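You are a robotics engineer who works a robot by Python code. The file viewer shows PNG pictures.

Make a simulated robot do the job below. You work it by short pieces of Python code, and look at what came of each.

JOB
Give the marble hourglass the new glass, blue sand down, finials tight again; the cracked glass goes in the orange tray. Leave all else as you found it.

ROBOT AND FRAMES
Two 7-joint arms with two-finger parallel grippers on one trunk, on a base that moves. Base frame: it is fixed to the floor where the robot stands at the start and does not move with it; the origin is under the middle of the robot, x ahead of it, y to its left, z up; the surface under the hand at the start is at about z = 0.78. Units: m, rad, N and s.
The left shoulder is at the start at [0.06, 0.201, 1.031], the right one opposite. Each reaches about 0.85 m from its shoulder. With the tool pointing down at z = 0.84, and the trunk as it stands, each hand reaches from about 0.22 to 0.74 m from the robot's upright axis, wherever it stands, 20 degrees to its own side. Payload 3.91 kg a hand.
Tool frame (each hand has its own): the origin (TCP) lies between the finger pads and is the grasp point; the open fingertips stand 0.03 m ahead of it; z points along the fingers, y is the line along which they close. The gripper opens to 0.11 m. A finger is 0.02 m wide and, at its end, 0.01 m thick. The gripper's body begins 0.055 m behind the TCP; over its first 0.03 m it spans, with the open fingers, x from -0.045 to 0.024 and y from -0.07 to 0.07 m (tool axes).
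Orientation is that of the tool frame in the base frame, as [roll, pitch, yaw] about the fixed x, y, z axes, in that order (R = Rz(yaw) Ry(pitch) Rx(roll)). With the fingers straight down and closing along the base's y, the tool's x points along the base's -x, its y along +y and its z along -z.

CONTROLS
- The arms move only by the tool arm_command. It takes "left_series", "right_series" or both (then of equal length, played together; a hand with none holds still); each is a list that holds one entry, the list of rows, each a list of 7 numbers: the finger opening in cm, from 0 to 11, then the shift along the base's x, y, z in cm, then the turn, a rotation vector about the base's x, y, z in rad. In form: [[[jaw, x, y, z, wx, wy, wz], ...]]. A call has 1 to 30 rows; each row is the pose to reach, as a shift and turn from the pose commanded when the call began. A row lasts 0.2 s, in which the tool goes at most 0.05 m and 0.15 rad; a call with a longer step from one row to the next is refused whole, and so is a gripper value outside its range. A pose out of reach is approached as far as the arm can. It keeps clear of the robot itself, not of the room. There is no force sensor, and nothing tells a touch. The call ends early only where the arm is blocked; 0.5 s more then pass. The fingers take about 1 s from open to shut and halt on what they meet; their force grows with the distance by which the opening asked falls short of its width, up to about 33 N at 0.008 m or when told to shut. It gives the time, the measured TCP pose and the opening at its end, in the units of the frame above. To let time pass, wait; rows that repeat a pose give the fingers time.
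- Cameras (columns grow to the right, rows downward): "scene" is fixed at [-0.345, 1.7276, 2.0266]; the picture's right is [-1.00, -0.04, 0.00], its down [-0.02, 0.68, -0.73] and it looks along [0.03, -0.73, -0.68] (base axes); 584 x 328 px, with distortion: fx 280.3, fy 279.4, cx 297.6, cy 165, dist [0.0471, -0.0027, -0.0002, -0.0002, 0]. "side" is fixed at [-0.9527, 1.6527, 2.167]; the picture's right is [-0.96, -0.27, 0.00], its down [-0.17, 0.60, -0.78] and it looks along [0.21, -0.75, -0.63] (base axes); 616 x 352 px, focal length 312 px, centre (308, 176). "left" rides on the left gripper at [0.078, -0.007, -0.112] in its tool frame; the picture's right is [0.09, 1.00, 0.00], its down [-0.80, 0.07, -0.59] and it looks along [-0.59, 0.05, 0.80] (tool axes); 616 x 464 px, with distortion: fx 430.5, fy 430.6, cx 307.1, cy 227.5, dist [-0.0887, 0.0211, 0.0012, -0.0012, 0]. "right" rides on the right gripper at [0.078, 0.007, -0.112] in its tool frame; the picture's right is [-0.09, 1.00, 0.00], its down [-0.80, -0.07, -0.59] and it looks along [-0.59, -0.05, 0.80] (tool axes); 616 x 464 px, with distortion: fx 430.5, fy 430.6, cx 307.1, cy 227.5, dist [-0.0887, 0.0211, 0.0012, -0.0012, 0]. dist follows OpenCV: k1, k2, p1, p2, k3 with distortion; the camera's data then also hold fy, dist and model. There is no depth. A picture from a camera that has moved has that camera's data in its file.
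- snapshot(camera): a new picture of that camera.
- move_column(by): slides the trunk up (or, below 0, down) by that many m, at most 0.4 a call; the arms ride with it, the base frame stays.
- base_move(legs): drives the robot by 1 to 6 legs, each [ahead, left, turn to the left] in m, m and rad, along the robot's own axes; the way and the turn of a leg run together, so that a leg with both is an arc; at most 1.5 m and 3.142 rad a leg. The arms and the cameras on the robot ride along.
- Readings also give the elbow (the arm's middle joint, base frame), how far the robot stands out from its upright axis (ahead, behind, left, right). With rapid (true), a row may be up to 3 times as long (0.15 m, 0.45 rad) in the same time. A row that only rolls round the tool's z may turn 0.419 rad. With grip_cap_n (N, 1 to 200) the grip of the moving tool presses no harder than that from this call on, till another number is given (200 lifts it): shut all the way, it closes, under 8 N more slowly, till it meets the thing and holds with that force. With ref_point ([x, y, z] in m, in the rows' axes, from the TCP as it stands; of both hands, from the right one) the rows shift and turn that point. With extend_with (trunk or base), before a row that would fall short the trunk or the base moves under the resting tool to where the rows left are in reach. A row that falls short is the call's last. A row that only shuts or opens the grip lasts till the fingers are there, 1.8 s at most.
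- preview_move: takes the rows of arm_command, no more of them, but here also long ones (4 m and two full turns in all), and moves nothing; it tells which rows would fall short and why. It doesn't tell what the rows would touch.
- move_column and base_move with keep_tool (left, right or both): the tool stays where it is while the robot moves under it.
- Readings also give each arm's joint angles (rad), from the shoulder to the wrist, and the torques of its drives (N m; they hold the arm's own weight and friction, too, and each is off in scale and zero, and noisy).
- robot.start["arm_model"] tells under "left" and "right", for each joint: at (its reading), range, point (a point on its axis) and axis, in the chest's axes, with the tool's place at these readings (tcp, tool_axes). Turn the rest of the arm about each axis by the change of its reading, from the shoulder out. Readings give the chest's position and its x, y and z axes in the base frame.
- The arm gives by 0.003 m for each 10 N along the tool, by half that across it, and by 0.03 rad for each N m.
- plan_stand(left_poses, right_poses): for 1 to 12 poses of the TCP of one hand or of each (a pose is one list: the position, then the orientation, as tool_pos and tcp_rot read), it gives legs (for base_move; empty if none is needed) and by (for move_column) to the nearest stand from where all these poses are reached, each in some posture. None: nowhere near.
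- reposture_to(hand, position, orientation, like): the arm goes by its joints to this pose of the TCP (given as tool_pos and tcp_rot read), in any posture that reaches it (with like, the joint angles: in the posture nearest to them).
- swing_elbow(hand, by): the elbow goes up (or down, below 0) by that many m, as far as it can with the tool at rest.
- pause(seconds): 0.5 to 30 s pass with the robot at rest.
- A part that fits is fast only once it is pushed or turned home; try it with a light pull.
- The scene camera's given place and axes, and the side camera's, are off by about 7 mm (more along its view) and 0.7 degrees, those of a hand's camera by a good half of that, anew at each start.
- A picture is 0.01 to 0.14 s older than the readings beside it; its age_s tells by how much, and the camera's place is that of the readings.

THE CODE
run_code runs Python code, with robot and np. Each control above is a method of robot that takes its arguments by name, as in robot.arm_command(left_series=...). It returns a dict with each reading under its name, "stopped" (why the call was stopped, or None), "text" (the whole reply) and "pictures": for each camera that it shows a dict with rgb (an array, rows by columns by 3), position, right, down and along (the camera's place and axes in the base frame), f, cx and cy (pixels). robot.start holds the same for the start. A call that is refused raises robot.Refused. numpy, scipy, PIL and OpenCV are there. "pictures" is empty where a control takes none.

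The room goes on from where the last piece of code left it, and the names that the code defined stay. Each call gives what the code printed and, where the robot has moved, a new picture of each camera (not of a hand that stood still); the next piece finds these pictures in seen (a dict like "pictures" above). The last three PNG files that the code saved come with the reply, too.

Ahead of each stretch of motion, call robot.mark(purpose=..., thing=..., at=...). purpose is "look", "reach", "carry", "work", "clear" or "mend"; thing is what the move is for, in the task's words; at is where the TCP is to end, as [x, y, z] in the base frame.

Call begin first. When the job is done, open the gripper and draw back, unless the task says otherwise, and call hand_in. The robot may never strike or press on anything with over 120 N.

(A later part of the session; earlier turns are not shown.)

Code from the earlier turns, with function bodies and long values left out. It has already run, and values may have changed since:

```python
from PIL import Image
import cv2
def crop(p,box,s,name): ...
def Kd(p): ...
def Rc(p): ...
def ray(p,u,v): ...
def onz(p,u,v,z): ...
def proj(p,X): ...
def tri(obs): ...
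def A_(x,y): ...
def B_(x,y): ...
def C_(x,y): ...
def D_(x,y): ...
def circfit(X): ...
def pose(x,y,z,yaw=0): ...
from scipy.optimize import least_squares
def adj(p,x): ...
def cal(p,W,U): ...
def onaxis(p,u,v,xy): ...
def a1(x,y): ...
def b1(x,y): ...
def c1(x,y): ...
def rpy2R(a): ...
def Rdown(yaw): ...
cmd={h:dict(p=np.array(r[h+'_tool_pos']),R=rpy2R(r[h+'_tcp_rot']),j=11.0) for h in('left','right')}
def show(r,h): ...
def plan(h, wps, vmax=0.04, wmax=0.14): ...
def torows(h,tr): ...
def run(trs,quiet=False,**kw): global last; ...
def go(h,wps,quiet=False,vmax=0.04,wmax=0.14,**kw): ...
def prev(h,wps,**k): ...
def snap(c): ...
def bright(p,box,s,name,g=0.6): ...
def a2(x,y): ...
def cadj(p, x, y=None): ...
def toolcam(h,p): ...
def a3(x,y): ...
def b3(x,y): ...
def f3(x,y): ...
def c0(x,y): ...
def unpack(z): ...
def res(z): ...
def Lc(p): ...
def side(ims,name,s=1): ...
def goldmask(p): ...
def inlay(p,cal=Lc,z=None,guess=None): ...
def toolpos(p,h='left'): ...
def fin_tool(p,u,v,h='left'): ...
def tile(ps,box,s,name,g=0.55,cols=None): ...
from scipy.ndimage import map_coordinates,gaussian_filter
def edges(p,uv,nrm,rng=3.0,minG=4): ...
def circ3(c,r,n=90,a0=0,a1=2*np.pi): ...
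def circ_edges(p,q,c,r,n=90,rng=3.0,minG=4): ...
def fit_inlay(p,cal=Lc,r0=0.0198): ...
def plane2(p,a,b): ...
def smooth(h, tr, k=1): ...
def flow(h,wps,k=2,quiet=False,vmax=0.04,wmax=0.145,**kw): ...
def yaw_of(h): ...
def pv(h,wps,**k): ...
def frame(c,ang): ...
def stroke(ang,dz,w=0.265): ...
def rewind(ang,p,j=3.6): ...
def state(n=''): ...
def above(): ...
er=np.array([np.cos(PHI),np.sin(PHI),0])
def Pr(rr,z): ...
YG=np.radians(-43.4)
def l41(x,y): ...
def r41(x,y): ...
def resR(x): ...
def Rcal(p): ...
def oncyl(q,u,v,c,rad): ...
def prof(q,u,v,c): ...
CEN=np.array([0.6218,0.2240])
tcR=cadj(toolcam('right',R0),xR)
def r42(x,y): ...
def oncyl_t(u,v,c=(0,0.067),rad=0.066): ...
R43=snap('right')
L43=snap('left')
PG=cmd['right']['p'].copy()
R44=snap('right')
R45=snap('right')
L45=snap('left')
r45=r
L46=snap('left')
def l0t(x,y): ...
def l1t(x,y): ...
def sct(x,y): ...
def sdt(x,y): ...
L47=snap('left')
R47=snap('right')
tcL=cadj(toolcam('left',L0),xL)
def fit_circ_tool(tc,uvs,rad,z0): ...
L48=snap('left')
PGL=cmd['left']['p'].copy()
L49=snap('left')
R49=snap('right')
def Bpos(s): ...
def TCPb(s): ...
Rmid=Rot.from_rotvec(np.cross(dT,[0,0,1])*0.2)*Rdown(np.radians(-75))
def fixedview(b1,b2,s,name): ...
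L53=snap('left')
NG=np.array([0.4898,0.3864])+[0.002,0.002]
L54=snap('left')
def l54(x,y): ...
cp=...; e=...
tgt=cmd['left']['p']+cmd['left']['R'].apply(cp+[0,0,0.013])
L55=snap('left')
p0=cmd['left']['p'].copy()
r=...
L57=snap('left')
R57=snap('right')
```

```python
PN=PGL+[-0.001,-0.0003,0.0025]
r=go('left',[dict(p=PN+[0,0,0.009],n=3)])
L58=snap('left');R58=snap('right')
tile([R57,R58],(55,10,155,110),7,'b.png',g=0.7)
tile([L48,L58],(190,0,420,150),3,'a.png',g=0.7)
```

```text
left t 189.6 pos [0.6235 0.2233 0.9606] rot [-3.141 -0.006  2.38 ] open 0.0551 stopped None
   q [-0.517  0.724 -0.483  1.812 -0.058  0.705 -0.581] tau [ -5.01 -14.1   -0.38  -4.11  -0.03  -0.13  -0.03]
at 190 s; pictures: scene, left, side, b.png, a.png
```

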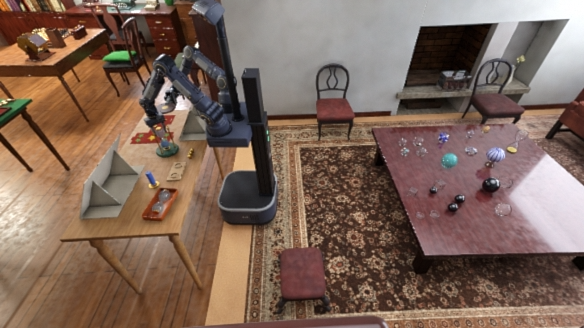

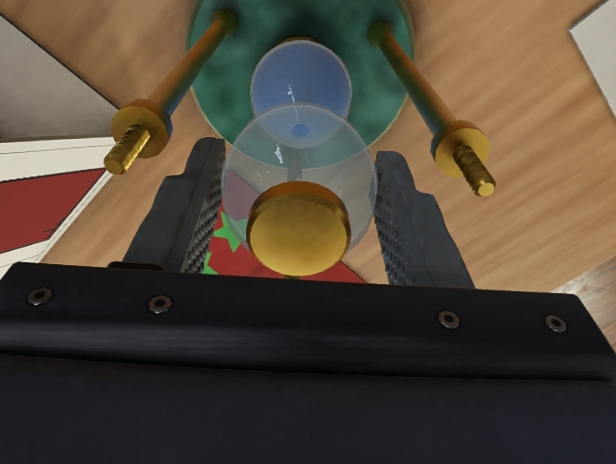

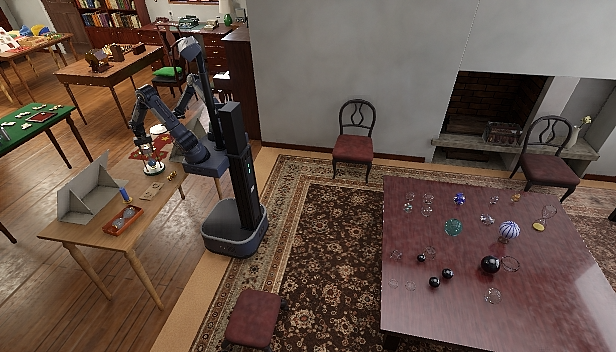

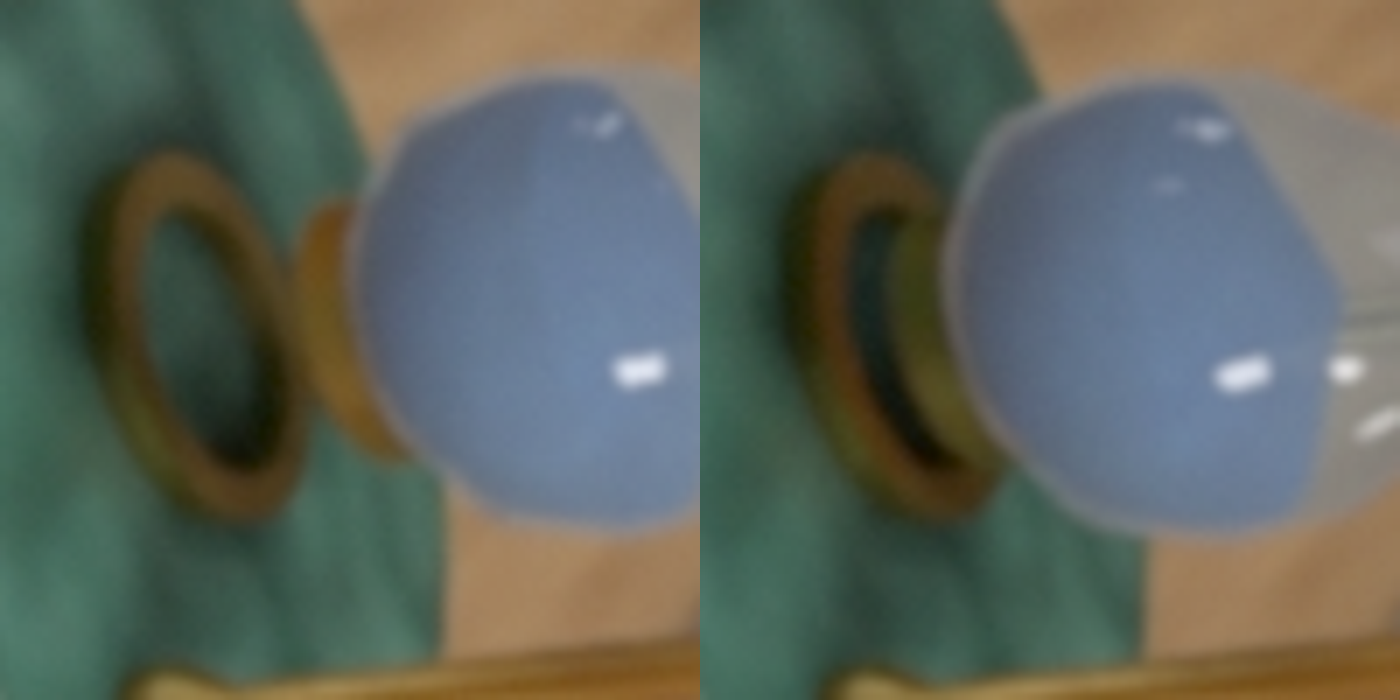

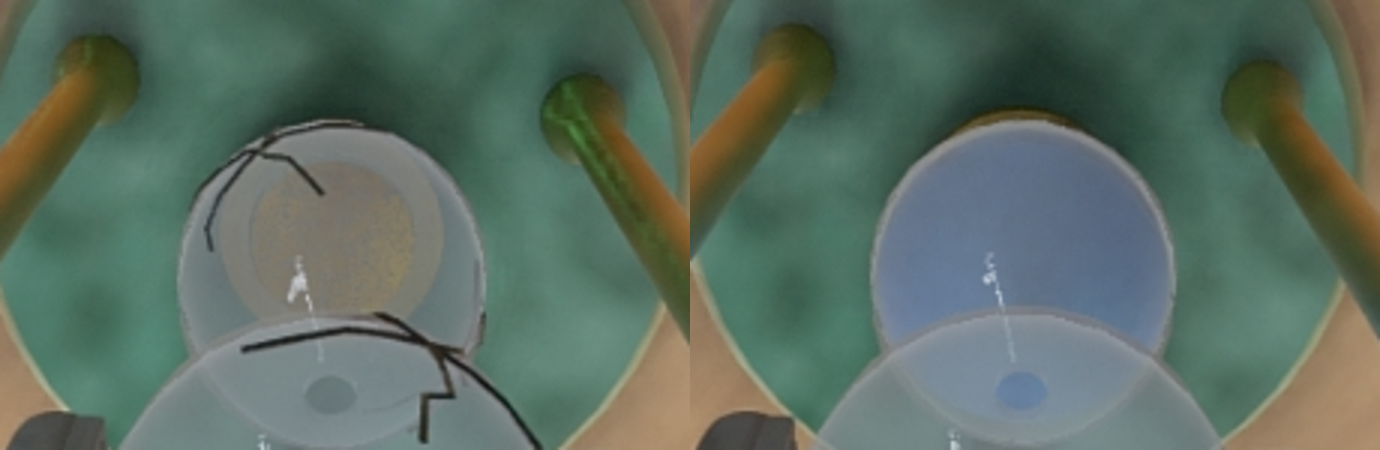

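```python
PN=PN+[-0.0009,0,0]
r=go('left',[dict(p=PN+[0,0,0.007]),dict(p=PN+[0,0,-0.0012],n=5)])
L59=snap('left');R59=snap('right')
tile([R47,R59],(55,0,300,130),5,'b.png',g=0.7,cols=1)
side([L48['rgb'][:300,100:520],L59['rgb'][:300,100:520]],'a.png',1.7)
```

```text
left t 191.0 pos [0.6226 0.2231 0.9503] rot [-3.141 -0.005  2.382] open 0.0551 stopped None
   q [-0.504  0.744 -0.478  1.817 -0.056  0.677 -0.585] tau [ -5.13 -13.84  -0.34  -3.24  -0.06  -0.01  -0.06]
at 191 s; pictures: scene, left, side, b.png, a.png
```

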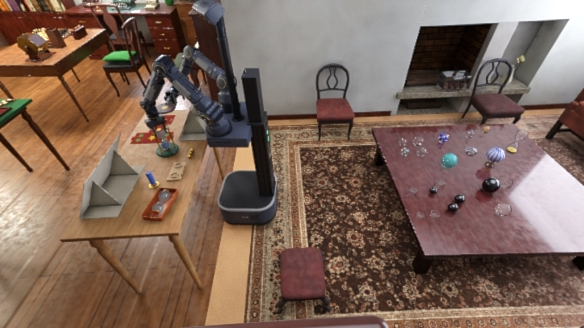

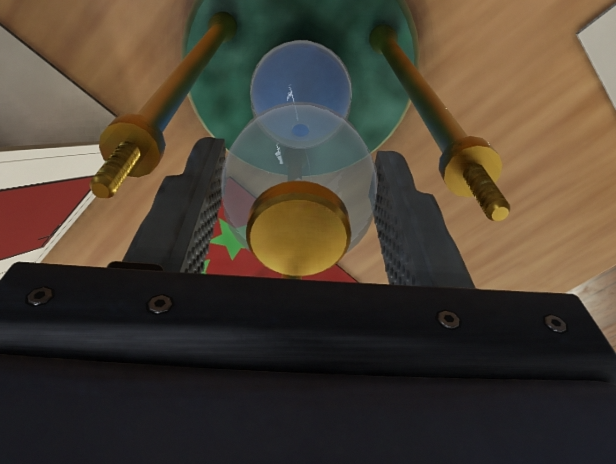

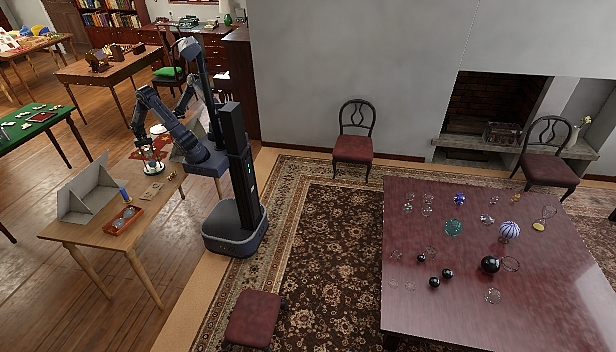

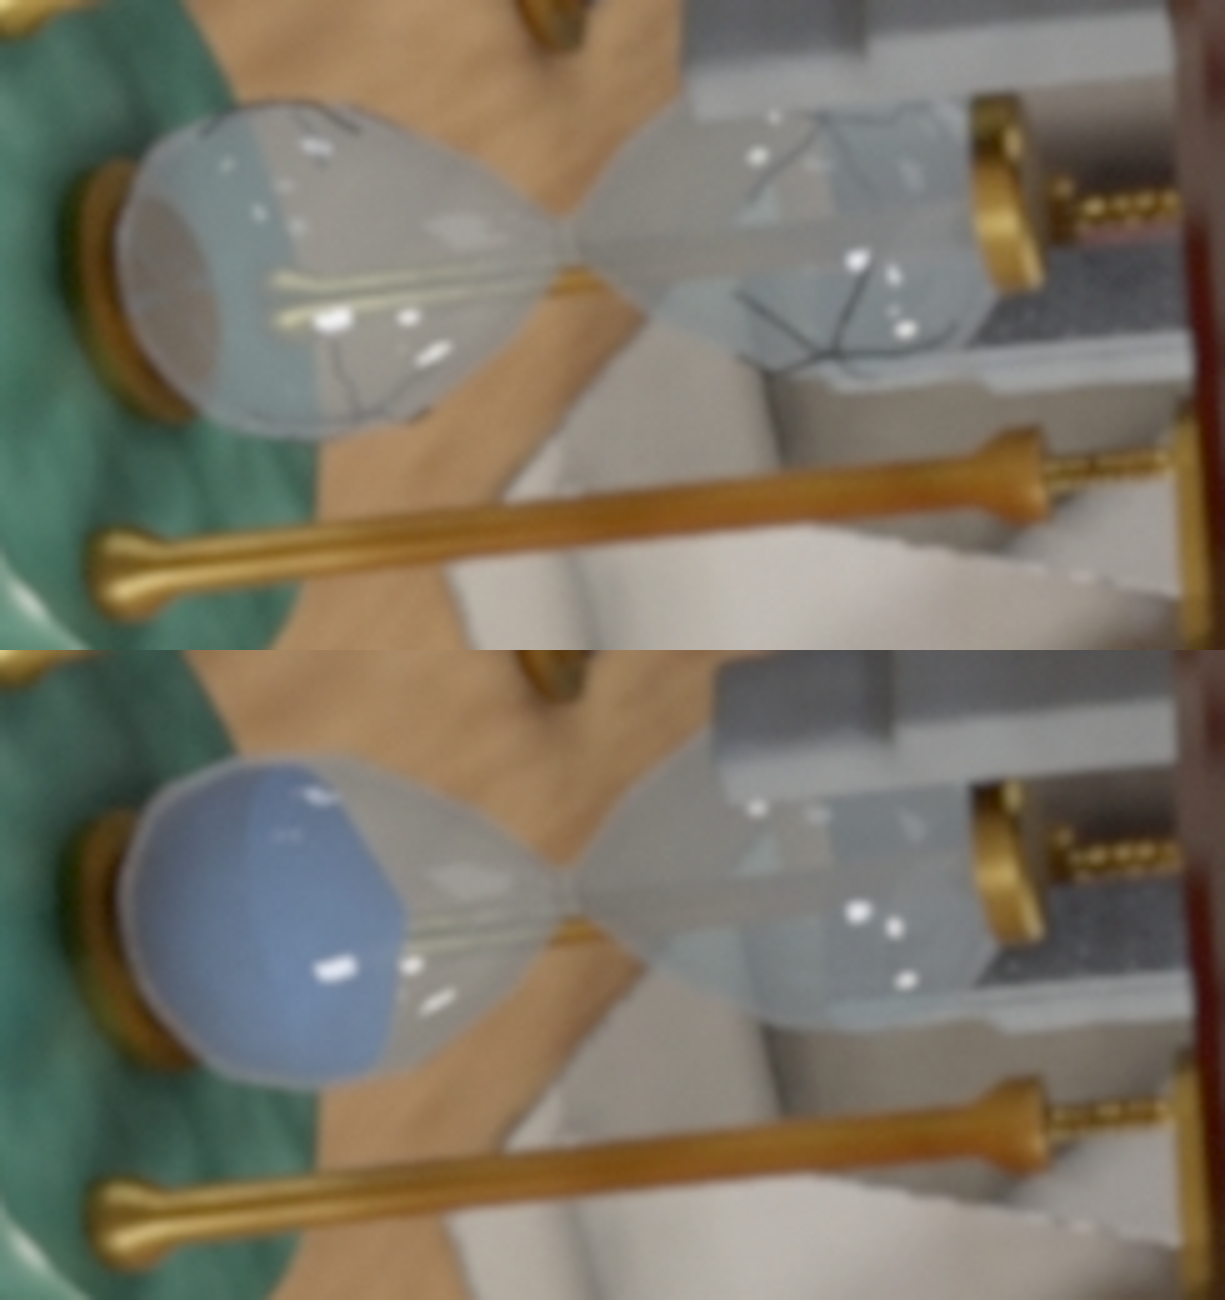

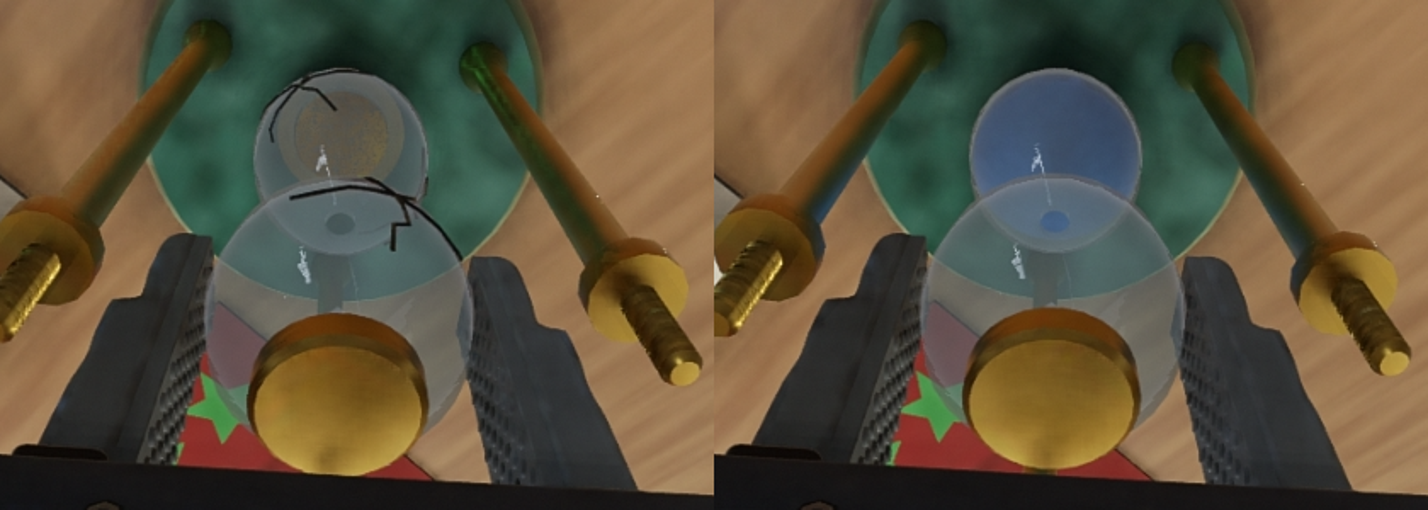

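```python
robot.mark(purpose='clear',thing='new glass',at=[0.607,0.238,1.10])
r=go('left',[dict(j=6.8)],grip_cap_n=200)
p0=cmd['left']['p'].copy()
r=flow('left',[dict(p=p0+[0,0,0.02],n=2),dict(p=p0+[0,0,0.075]),dict(p=[0.607,0.238,1.10],j=7.2)],k=1)
L60=snap('left');R60=snap('right')
tile([L46,L60],(170,0,440,230),2.6,'a.png',g=0.7)
robot.mark(purpose='carry',thing='top plate',at=list(PG))
r=flow('right',[dict(p=PG+er*0.02+[0,0,0.04],v=0.035),dict(p=PG+[0,0,0.036]),dict(p=PG+[0,0,0.024],n=2)],k=1)
L61=snap('left');R61=snap('right')
tile([L45,L61],(170,0,440,260),2.6,'b.png');tile([R45,R61],(150,0,360,270),3.3,'c.png',g=0.6)
print(r45['right_tool_pos'],r45['right_tcp_rot'],r45['right_joint angles'])
```

```text
left t 192.7 pos [0.622  0.2243 0.9483] rot [-3.14  -0.005  2.382] open 0.0678 stopped None
   q [-0.503  0.745 -0.476  1.82  -0.054  0.672 -0.585] tau [ -4.45 -13.56  -0.39  -4.3   -0.11   0.03  -0.09]
left t 194.5 pos [0.6076 0.2386 1.1012] rot [-3.139 -0.004  2.378] open 0.0719 stopped None
   q [-0.672  0.41  -0.543  1.74  -0.157  1.094 -0.525] tau [-3.92 -8.77  0.28 -5.31 -0.03 -0.02 -0.03]
right t 196.6 pos [0.6258 0.1563 0.9943] rot [ 1.573 -0.005 -3.05 ] open 0.0118 stopped None
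   q [ 0.157  1.176  0.307  1.621  1.183  1.037 -1.084] tau [ -6.26 -15.33   5.26  -2.39   0.28   1.28  -0.12]
[0.6259, 0.1567, 0.9919] [1.575, -0.006, -3.048] [0.147, 1.173, 0.295, 1.625, 1.194, 1.044, -1.089]
at 197 s; pictures: scene, right, left, side, a.png, b.png, c.png
```

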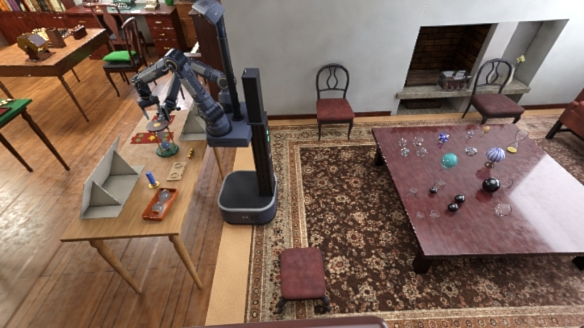

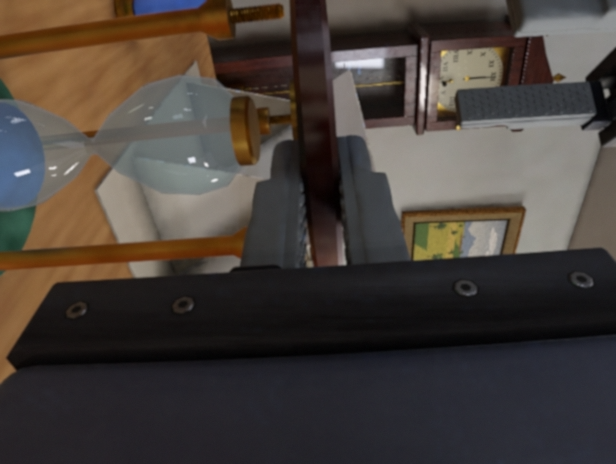

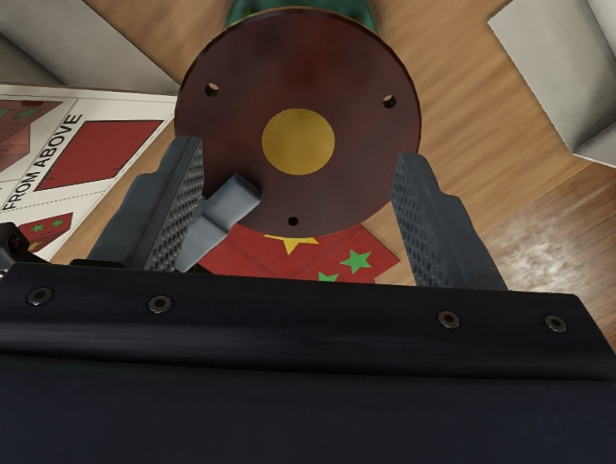

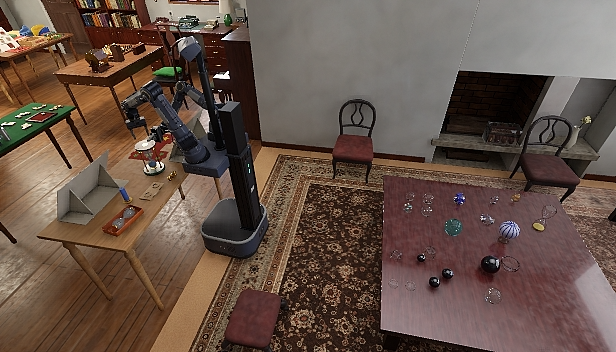

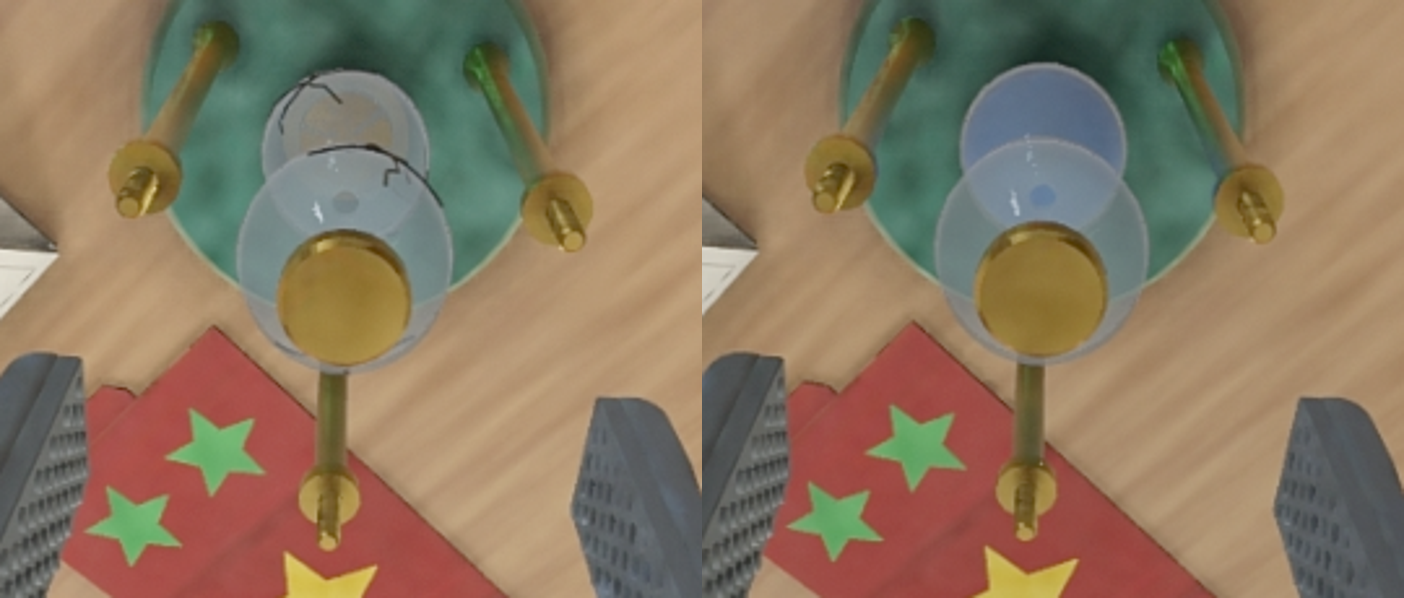

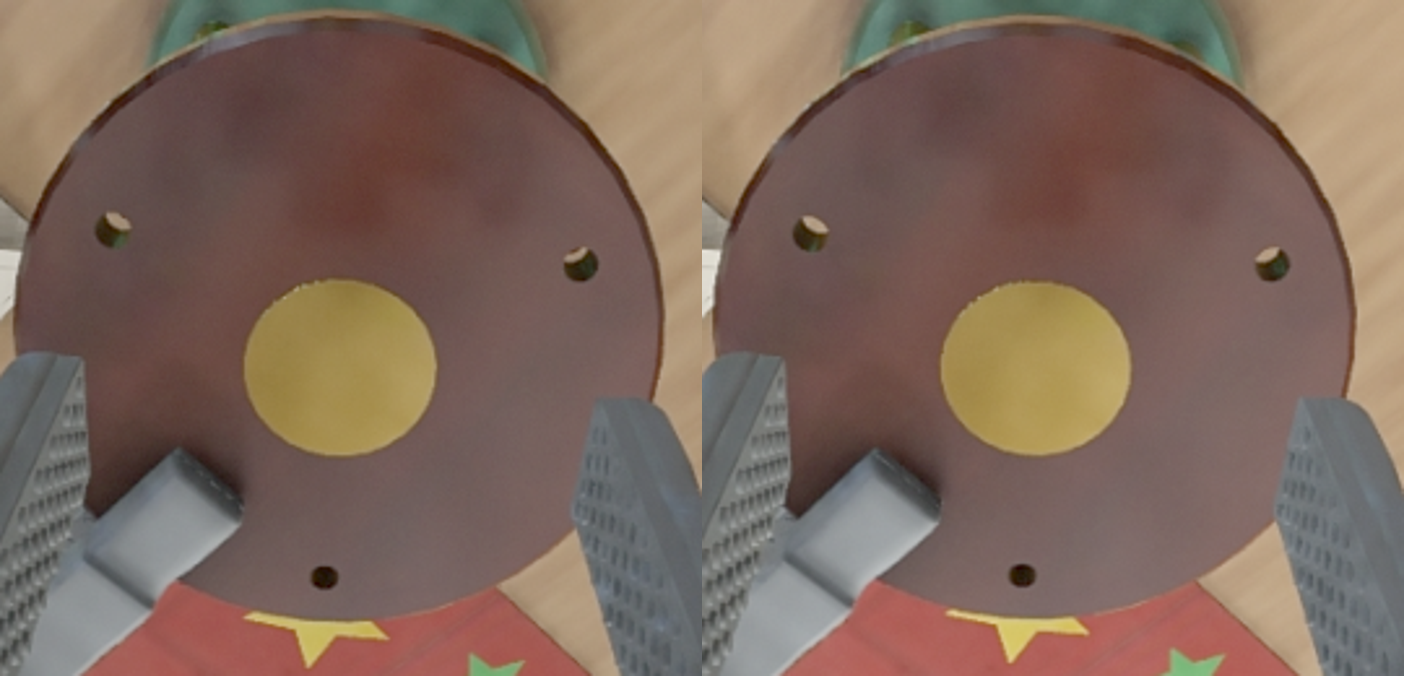

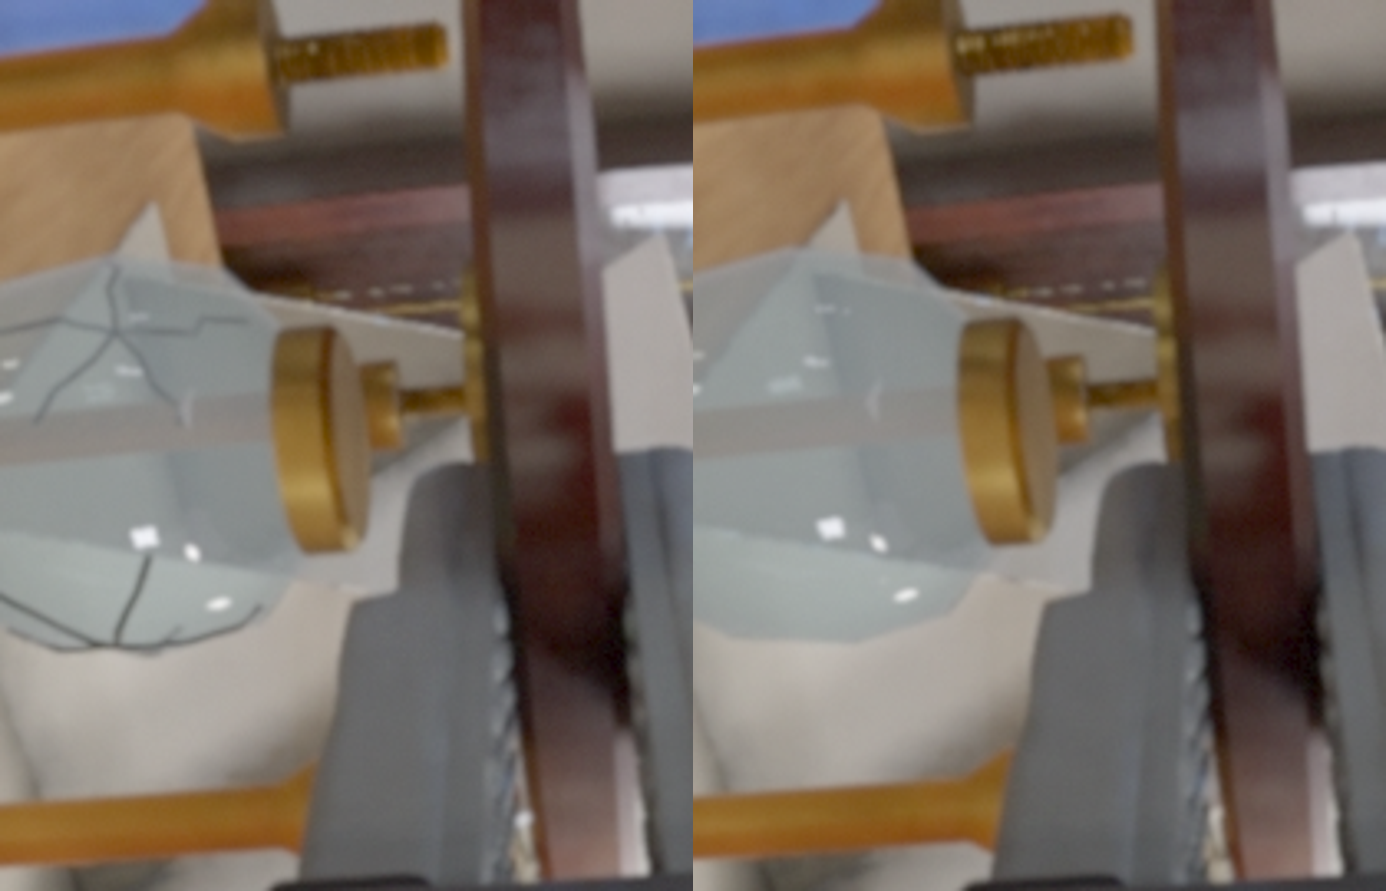

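```python
def patch(p,u,v,h,s,g=0.6):
    M=np.array([[1/s,0,u-h+0.5/s],[0,1/s,v-h+0.5/s]])
    im=cv2.warpAffine((255*(p['rgb']/255.)**g).astype(np.uint8),M,(int(2*h*s),int(2*h*s)),flags=cv2.INTER_CUBIC|cv2.WARP_INVERSE_MAP)
    c=int(h*s);im[c,:c-int(h*s*.7)]=(0,255,0);im[c,c+int(h*s*.7):]=(0,255,0);im[:c-int(h*s*.7),c]=(0,255,0);im[c+int(h*s*.7):,c]=(0,255,0);im[c-1:c+2,c-1:c+2]=(255,0,0);return im
def tl(x,y):return(170+x/2.6-.5,y/2.6-.5)
Hh=[tl(109,233),tl(570,263),tl(320,575)];Ss=[tl(122,201),tl(562,233),tl(323,533)]
Image.fromarray(np.concatenate([np.concatenate([patch(L61,*u,12,16) for u in Hh],1),np.concatenate([patch(L60,*u,12,16) for u in Ss],1)],0)).save('a.png')
def shift(p,q,box):
    a=cv2.cvtColor(p['rgb'],cv2.COLOR_RGB2GRAY).astype(np.float32)[box[1]:box[3],box[0]:box[2]];b=cv2.cvtColor(q['rgb'],cv2.COLOR_RGB2GRAY).astype(np.float32)[box[1]:box[3],box[0]:box[2]]
    return cv2.findTransformECC(a,b,np.eye(2,3,dtype=np.float32),cv2.MOTION_TRANSLATION,(3,200,1e-7),None,3)[1][:,2]
print([shift(L60,L61,b) for b in[(20,100,130,170),(330,245,390,278),(480,0,600,150)]],L60['position'],L61['position'])
print(fit_inlay(L61))
```

```text
[array([0.2173, 1.0611], dtype=float32), array([-0.0717,  0.66  ], dtype=float32), array([-0.0912,  1.0126], dtype=float32)] [0.5448 0.2877 1.2113] [0.5438 0.288  1.2119]
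(array([0.6222, 0.2229, 0.9974]), 120, np.float64(0.7756823590805987))
at 197 s; pictures: a.png
```

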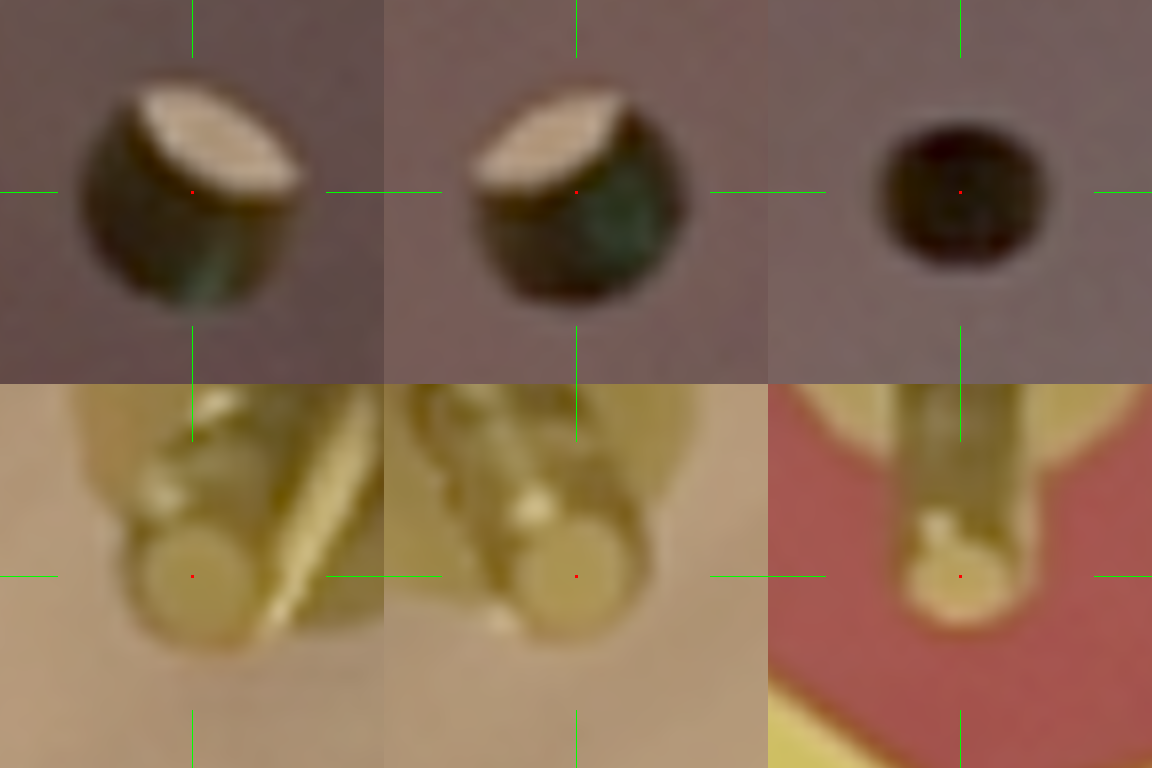

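```python
Hh2=[np.array(Hh[0])+np.array([-2,3])/16,np.array(Hh[1])+np.array([3,3])/16,np.array(Hh[2])+np.array([3,3])/16]
Ss2=[np.array(Ss[0])+np.array([5,5])/16,np.array(Ss[1])+np.array([-3,-4])/16,np.array(Ss[2])+np.array([0,5])/16]
def fit_tri(q,uvs,z0):
    def f(x):
        Fm=frame(x[:2],x[3]);return np.concatenate([proj(q,[*Fm[k],x[2]])[0]-uvs[k-1] for k in(1,2,3)])
    s=least_squares(f,[*CEN,z0,np.radians(197)],x_scale=[1e-3,1e-3,1e-3,1e-2]);return s.x,s.fun
q=Lc(L61)
xs,fs=fit_tri(q,[u+[0,0.95] for u in Ss2],0.983);xh,fh=fit_tri(q,Hh2,0.997)
print('studs',xs,fs,'\nholes',xh,fh,'\nneeded',(xs-xh)[:3],np.degrees(xs[3]-xh[3]))
# right camera: bearings of post collars/studs in the tool's level plane
def vmid(p,u,v0,h):
    im=gaussian_filter(p['rgb'].astype(float),(0.6,1.0,0));t=np.arange(max(0,v0-h),v0+h,0.1)
    pr=np.stack([map_coordinates(im[...,k],[t,np.full_like(t,u)],order=1) for k in range(3)],1);y=pr[:,0]-pr[:,2];y=(y-y.min())/(y.max()-y.min());ins=t[y>0.5];return (ins[0]+ins[-1])/2,ins[-1]-ins[0]
for n,p,us in[('R43',R43,(230,200)),('R44',R44,(215,190)),('R45',R45,(175,160)),('R61',R61,(175,160))]:
    out=[]
    for u,v0 in[(us[0],{'R43':23,'R44':26,'R45':28,'R61':26}[n]),(us[1],{'R43':249,'R44':250,'R45':252,'R61':249}[n])]:
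        v,w=vmid(p,u,v0,18);o,d=ray(tcR,u,v);out.append((round(v,2),round(w,1),round(np.degrees(np.arctan2(-d[0],d[2])),3)))
    print(n,out)
```

```text
studs [0.6215 0.224  0.9819 3.4419] [-0.0984  0.0289  0.0649  0.0861  0.0404 -0.1357] 
holes [0.622  0.223  0.9969 3.4446] [-0.2755  0.0327  0.1369  0.2662  0.1664 -0.3562] 
needed [-0.0005  0.0009 -0.015 ] -0.15103754561264915
R43 [(np.float64(18.45), np.float64(21.9), np.float64(9.139)), (np.float64(248.95), np.float64(19.1), np.float64(38.285))]
R44 [(np.float64(27.05), np.float64(33.7), np.float64(9.925)), (np.float64(250.45), np.float64(19.3), np.float64(38.397))]
R45 [(np.float64(29.65), np.float64(32.5), np.float64(9.678)), (np.float64(252.25), np.float64(19.3), np.float64(38.367))]
R61 [(np.float64(27.35), np.float64(33.1), np.float64(9.413)), (np.float64(250.05), np.float64(19.1), np.float64(38.065))]
at 197 s; pictures: none, as the robot has not moved
```

```python
PG2=PG+[-0.00055,0.00085,0]
r=go('right',[dict(p=PG2+[0,0,0.0212],n=2)])
L62=snap('left');R62=snap('right')
def bear(p,pp):
    out=[]
    for u,v0 in pp:
        v,w=vmid(p,u,v0,18);o,d=ray(tcR,u,v);out.append((round(v,2),round(w,1),round(np.degrees(np.arctan2(-d[0],d[2])),3)))
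    return out
print(bear(R62,[(180,27),(165,251)]))
print(fit_inlay(L62),L62['position'],shift(L61,L62,(20,100,130,170)))
tile([R61,R62],(150,0,360,270),3.3,'c.png',g=0.6);tile([L61,L62],(170,0,440,260),2.6,'b.png')
```

```text
right t 197.3 pos [0.6255 0.1569 0.9912] rot [ 1.573 -0.005 -3.048] open 0.0118 stopped None
   q [ 0.157  1.185  0.305  1.62   1.183  1.035 -1.091] tau [ -6.08 -14.52   4.93  -2.57   0.41   1.37  -0.21]
[(np.float64(29.1), np.float64(31.6), np.float64(9.685)), (np.float64(253.1), np.float64(19.4), np.float64(38.53))]
(array([0.6211, 0.2238, 0.9937]), 120, np.float64(0.805934628810971)) [0.5438 0.288  1.2118] [-0.0782  0.0339]
at 197 s; pictures: scene, right, side, c.png, b.png
```

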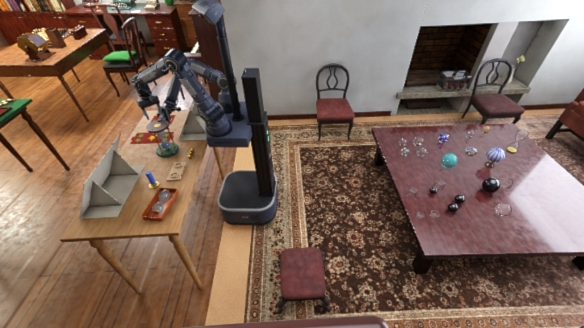

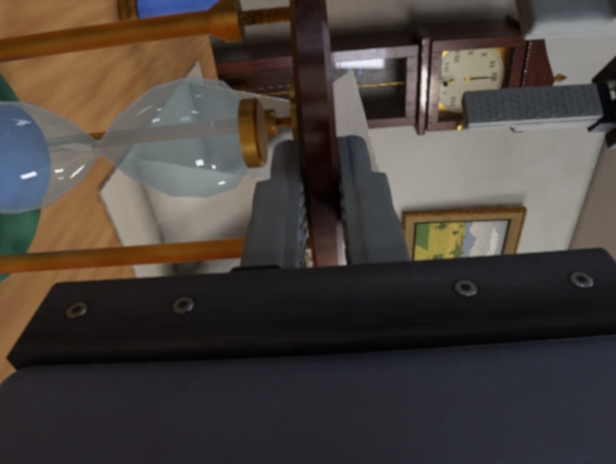

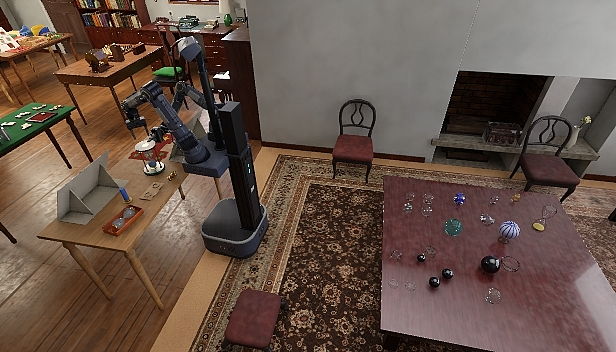

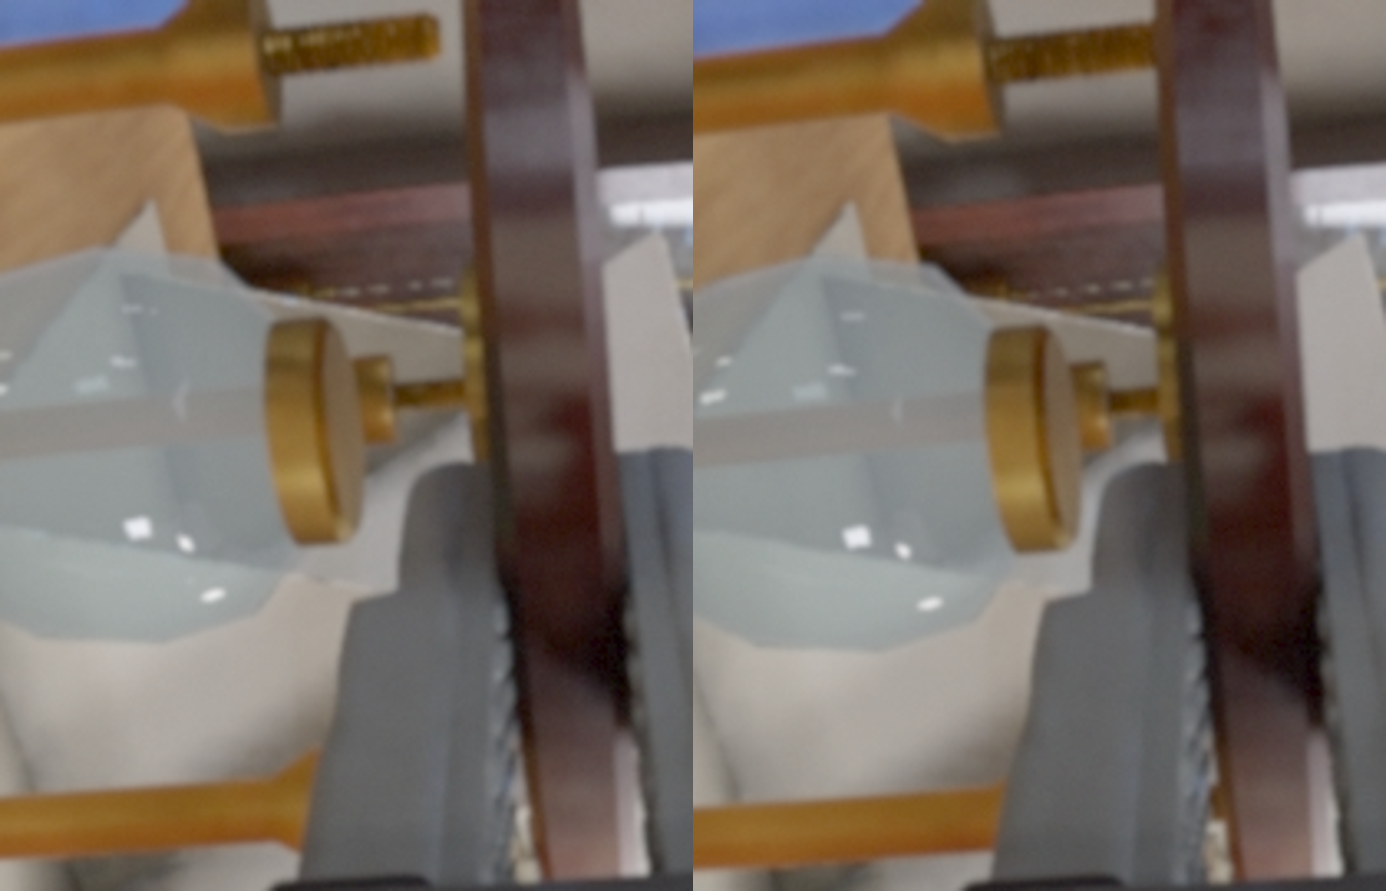

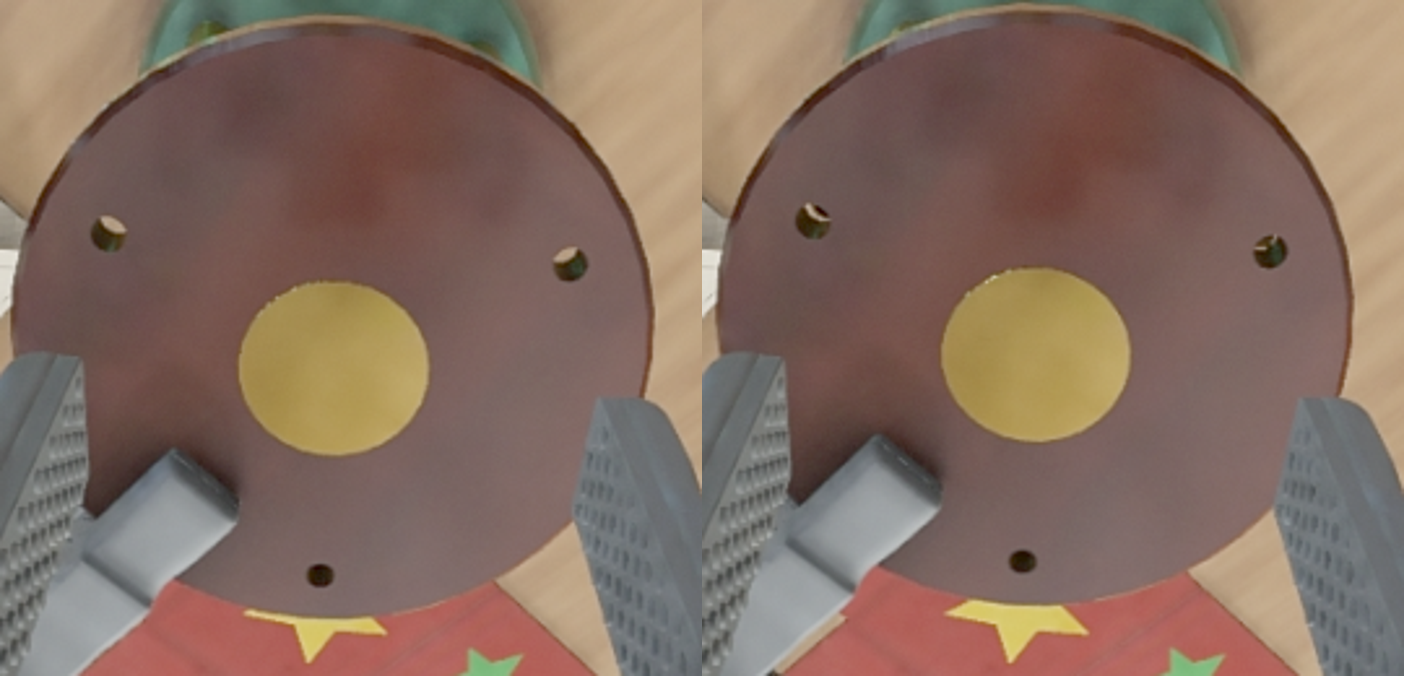

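```python
PG2=PG2+[0.0003,-0.0001,0]
r=go('right',[dict(p=PG2+[0,0,0.0150],n=4)])
L63=snap('left');R63=snap('right');print(fit_inlay(L63))
tile([R62,R63],(150,0,360,270),3.3,'c.png',g=0.6);tile([L62,L63],(170,0,440,260),2.6,'b.png')
```

```text
right t 198.4 pos [0.627  0.1557 0.9843] rot [ 1.573 -0.005 -3.05 ] open 0.0118 stopped None
   q [ 0.161  1.201  0.304  1.611  1.178  1.037 -1.1  ] tau [ -6.07 -14.8    5.2   -2.73   0.32   1.37  -0.14]
(array([0.6212, 0.2235, 0.9875]), 120, np.float64(1.0035572351640627))
at 198 s; pictures: scene, right, side, c.png, b.png
```

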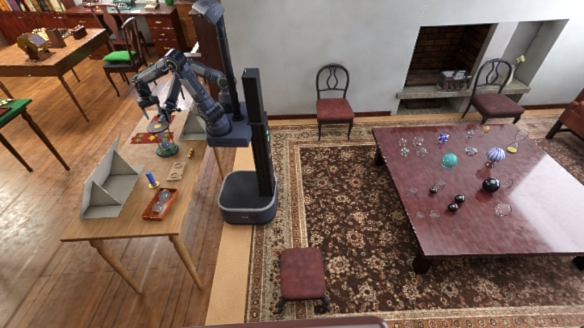

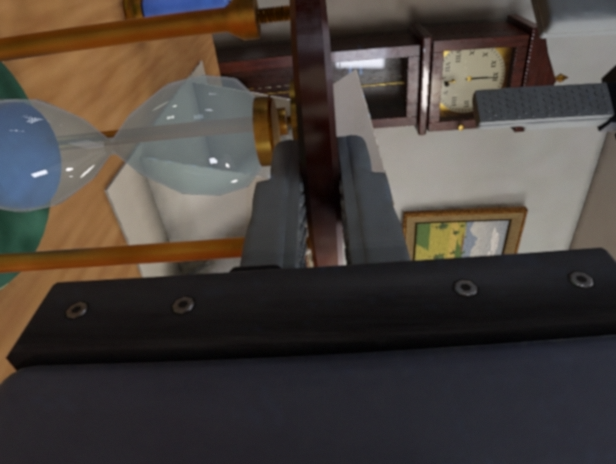

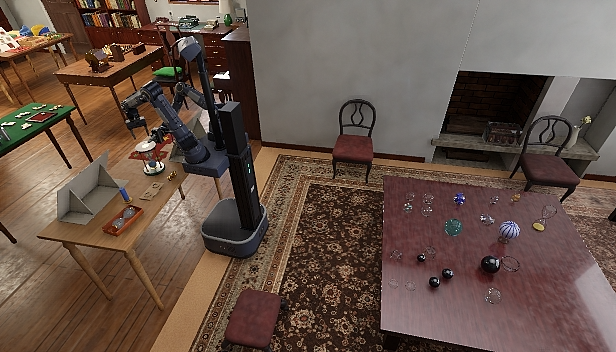

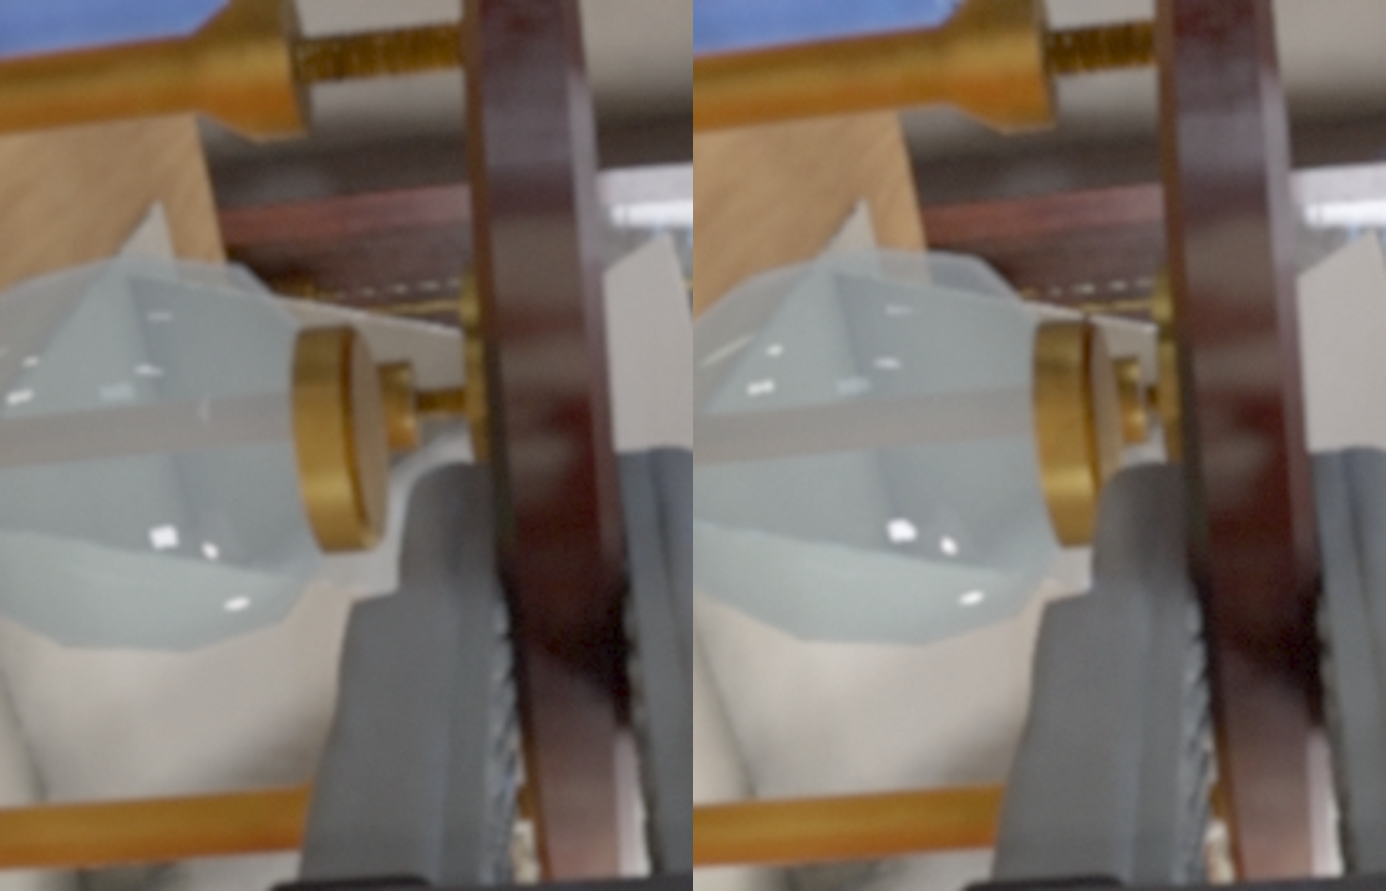

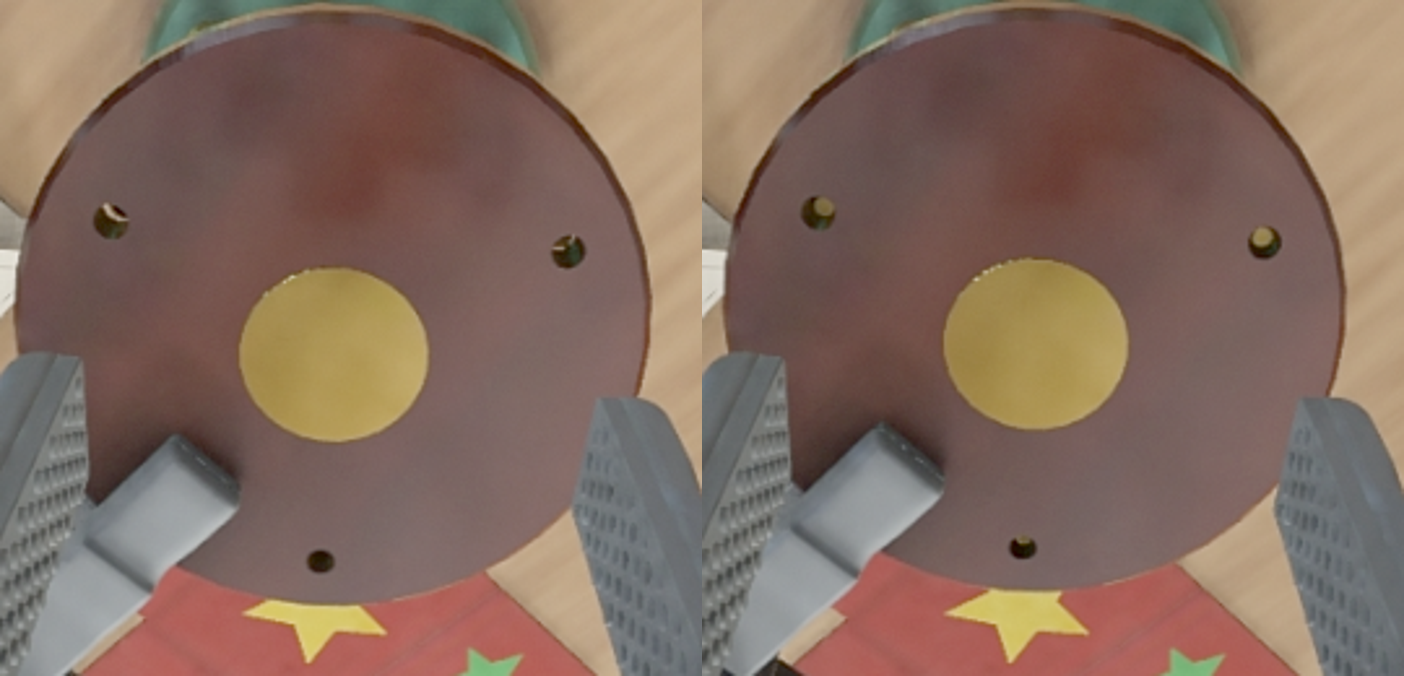

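```python
r=go('right',[dict(p=PG2+[0,0,0.006],n=3),dict(p=PG2+[0,0,0.0],n=4)])
L64=snap('left');R64=snap('right');print(fit_inlay(L64))
tile([R43,R64],(150,0,360,270),3.3,'c.png',g=0.6);tile([L43,L64],(170,0,440,260),2.6,'b.png')
```

```text
right t 200.1 pos [0.6271 0.1565 0.9705] rot [ 1.569 -0.004 -3.05 ] open 0.0118 stopped None
   q [ 0.169  1.239  0.298  1.59   1.169  1.044 -1.119] tau [ -6.36 -14.03   4.26  -2.59   0.33   0.87   0.02]
(array([0.621 , 0.2232, 0.9744]), 120, np.float64(0.9116410161544599))
at 200 s; pictures: scene, right, side, c.png, b.png
```

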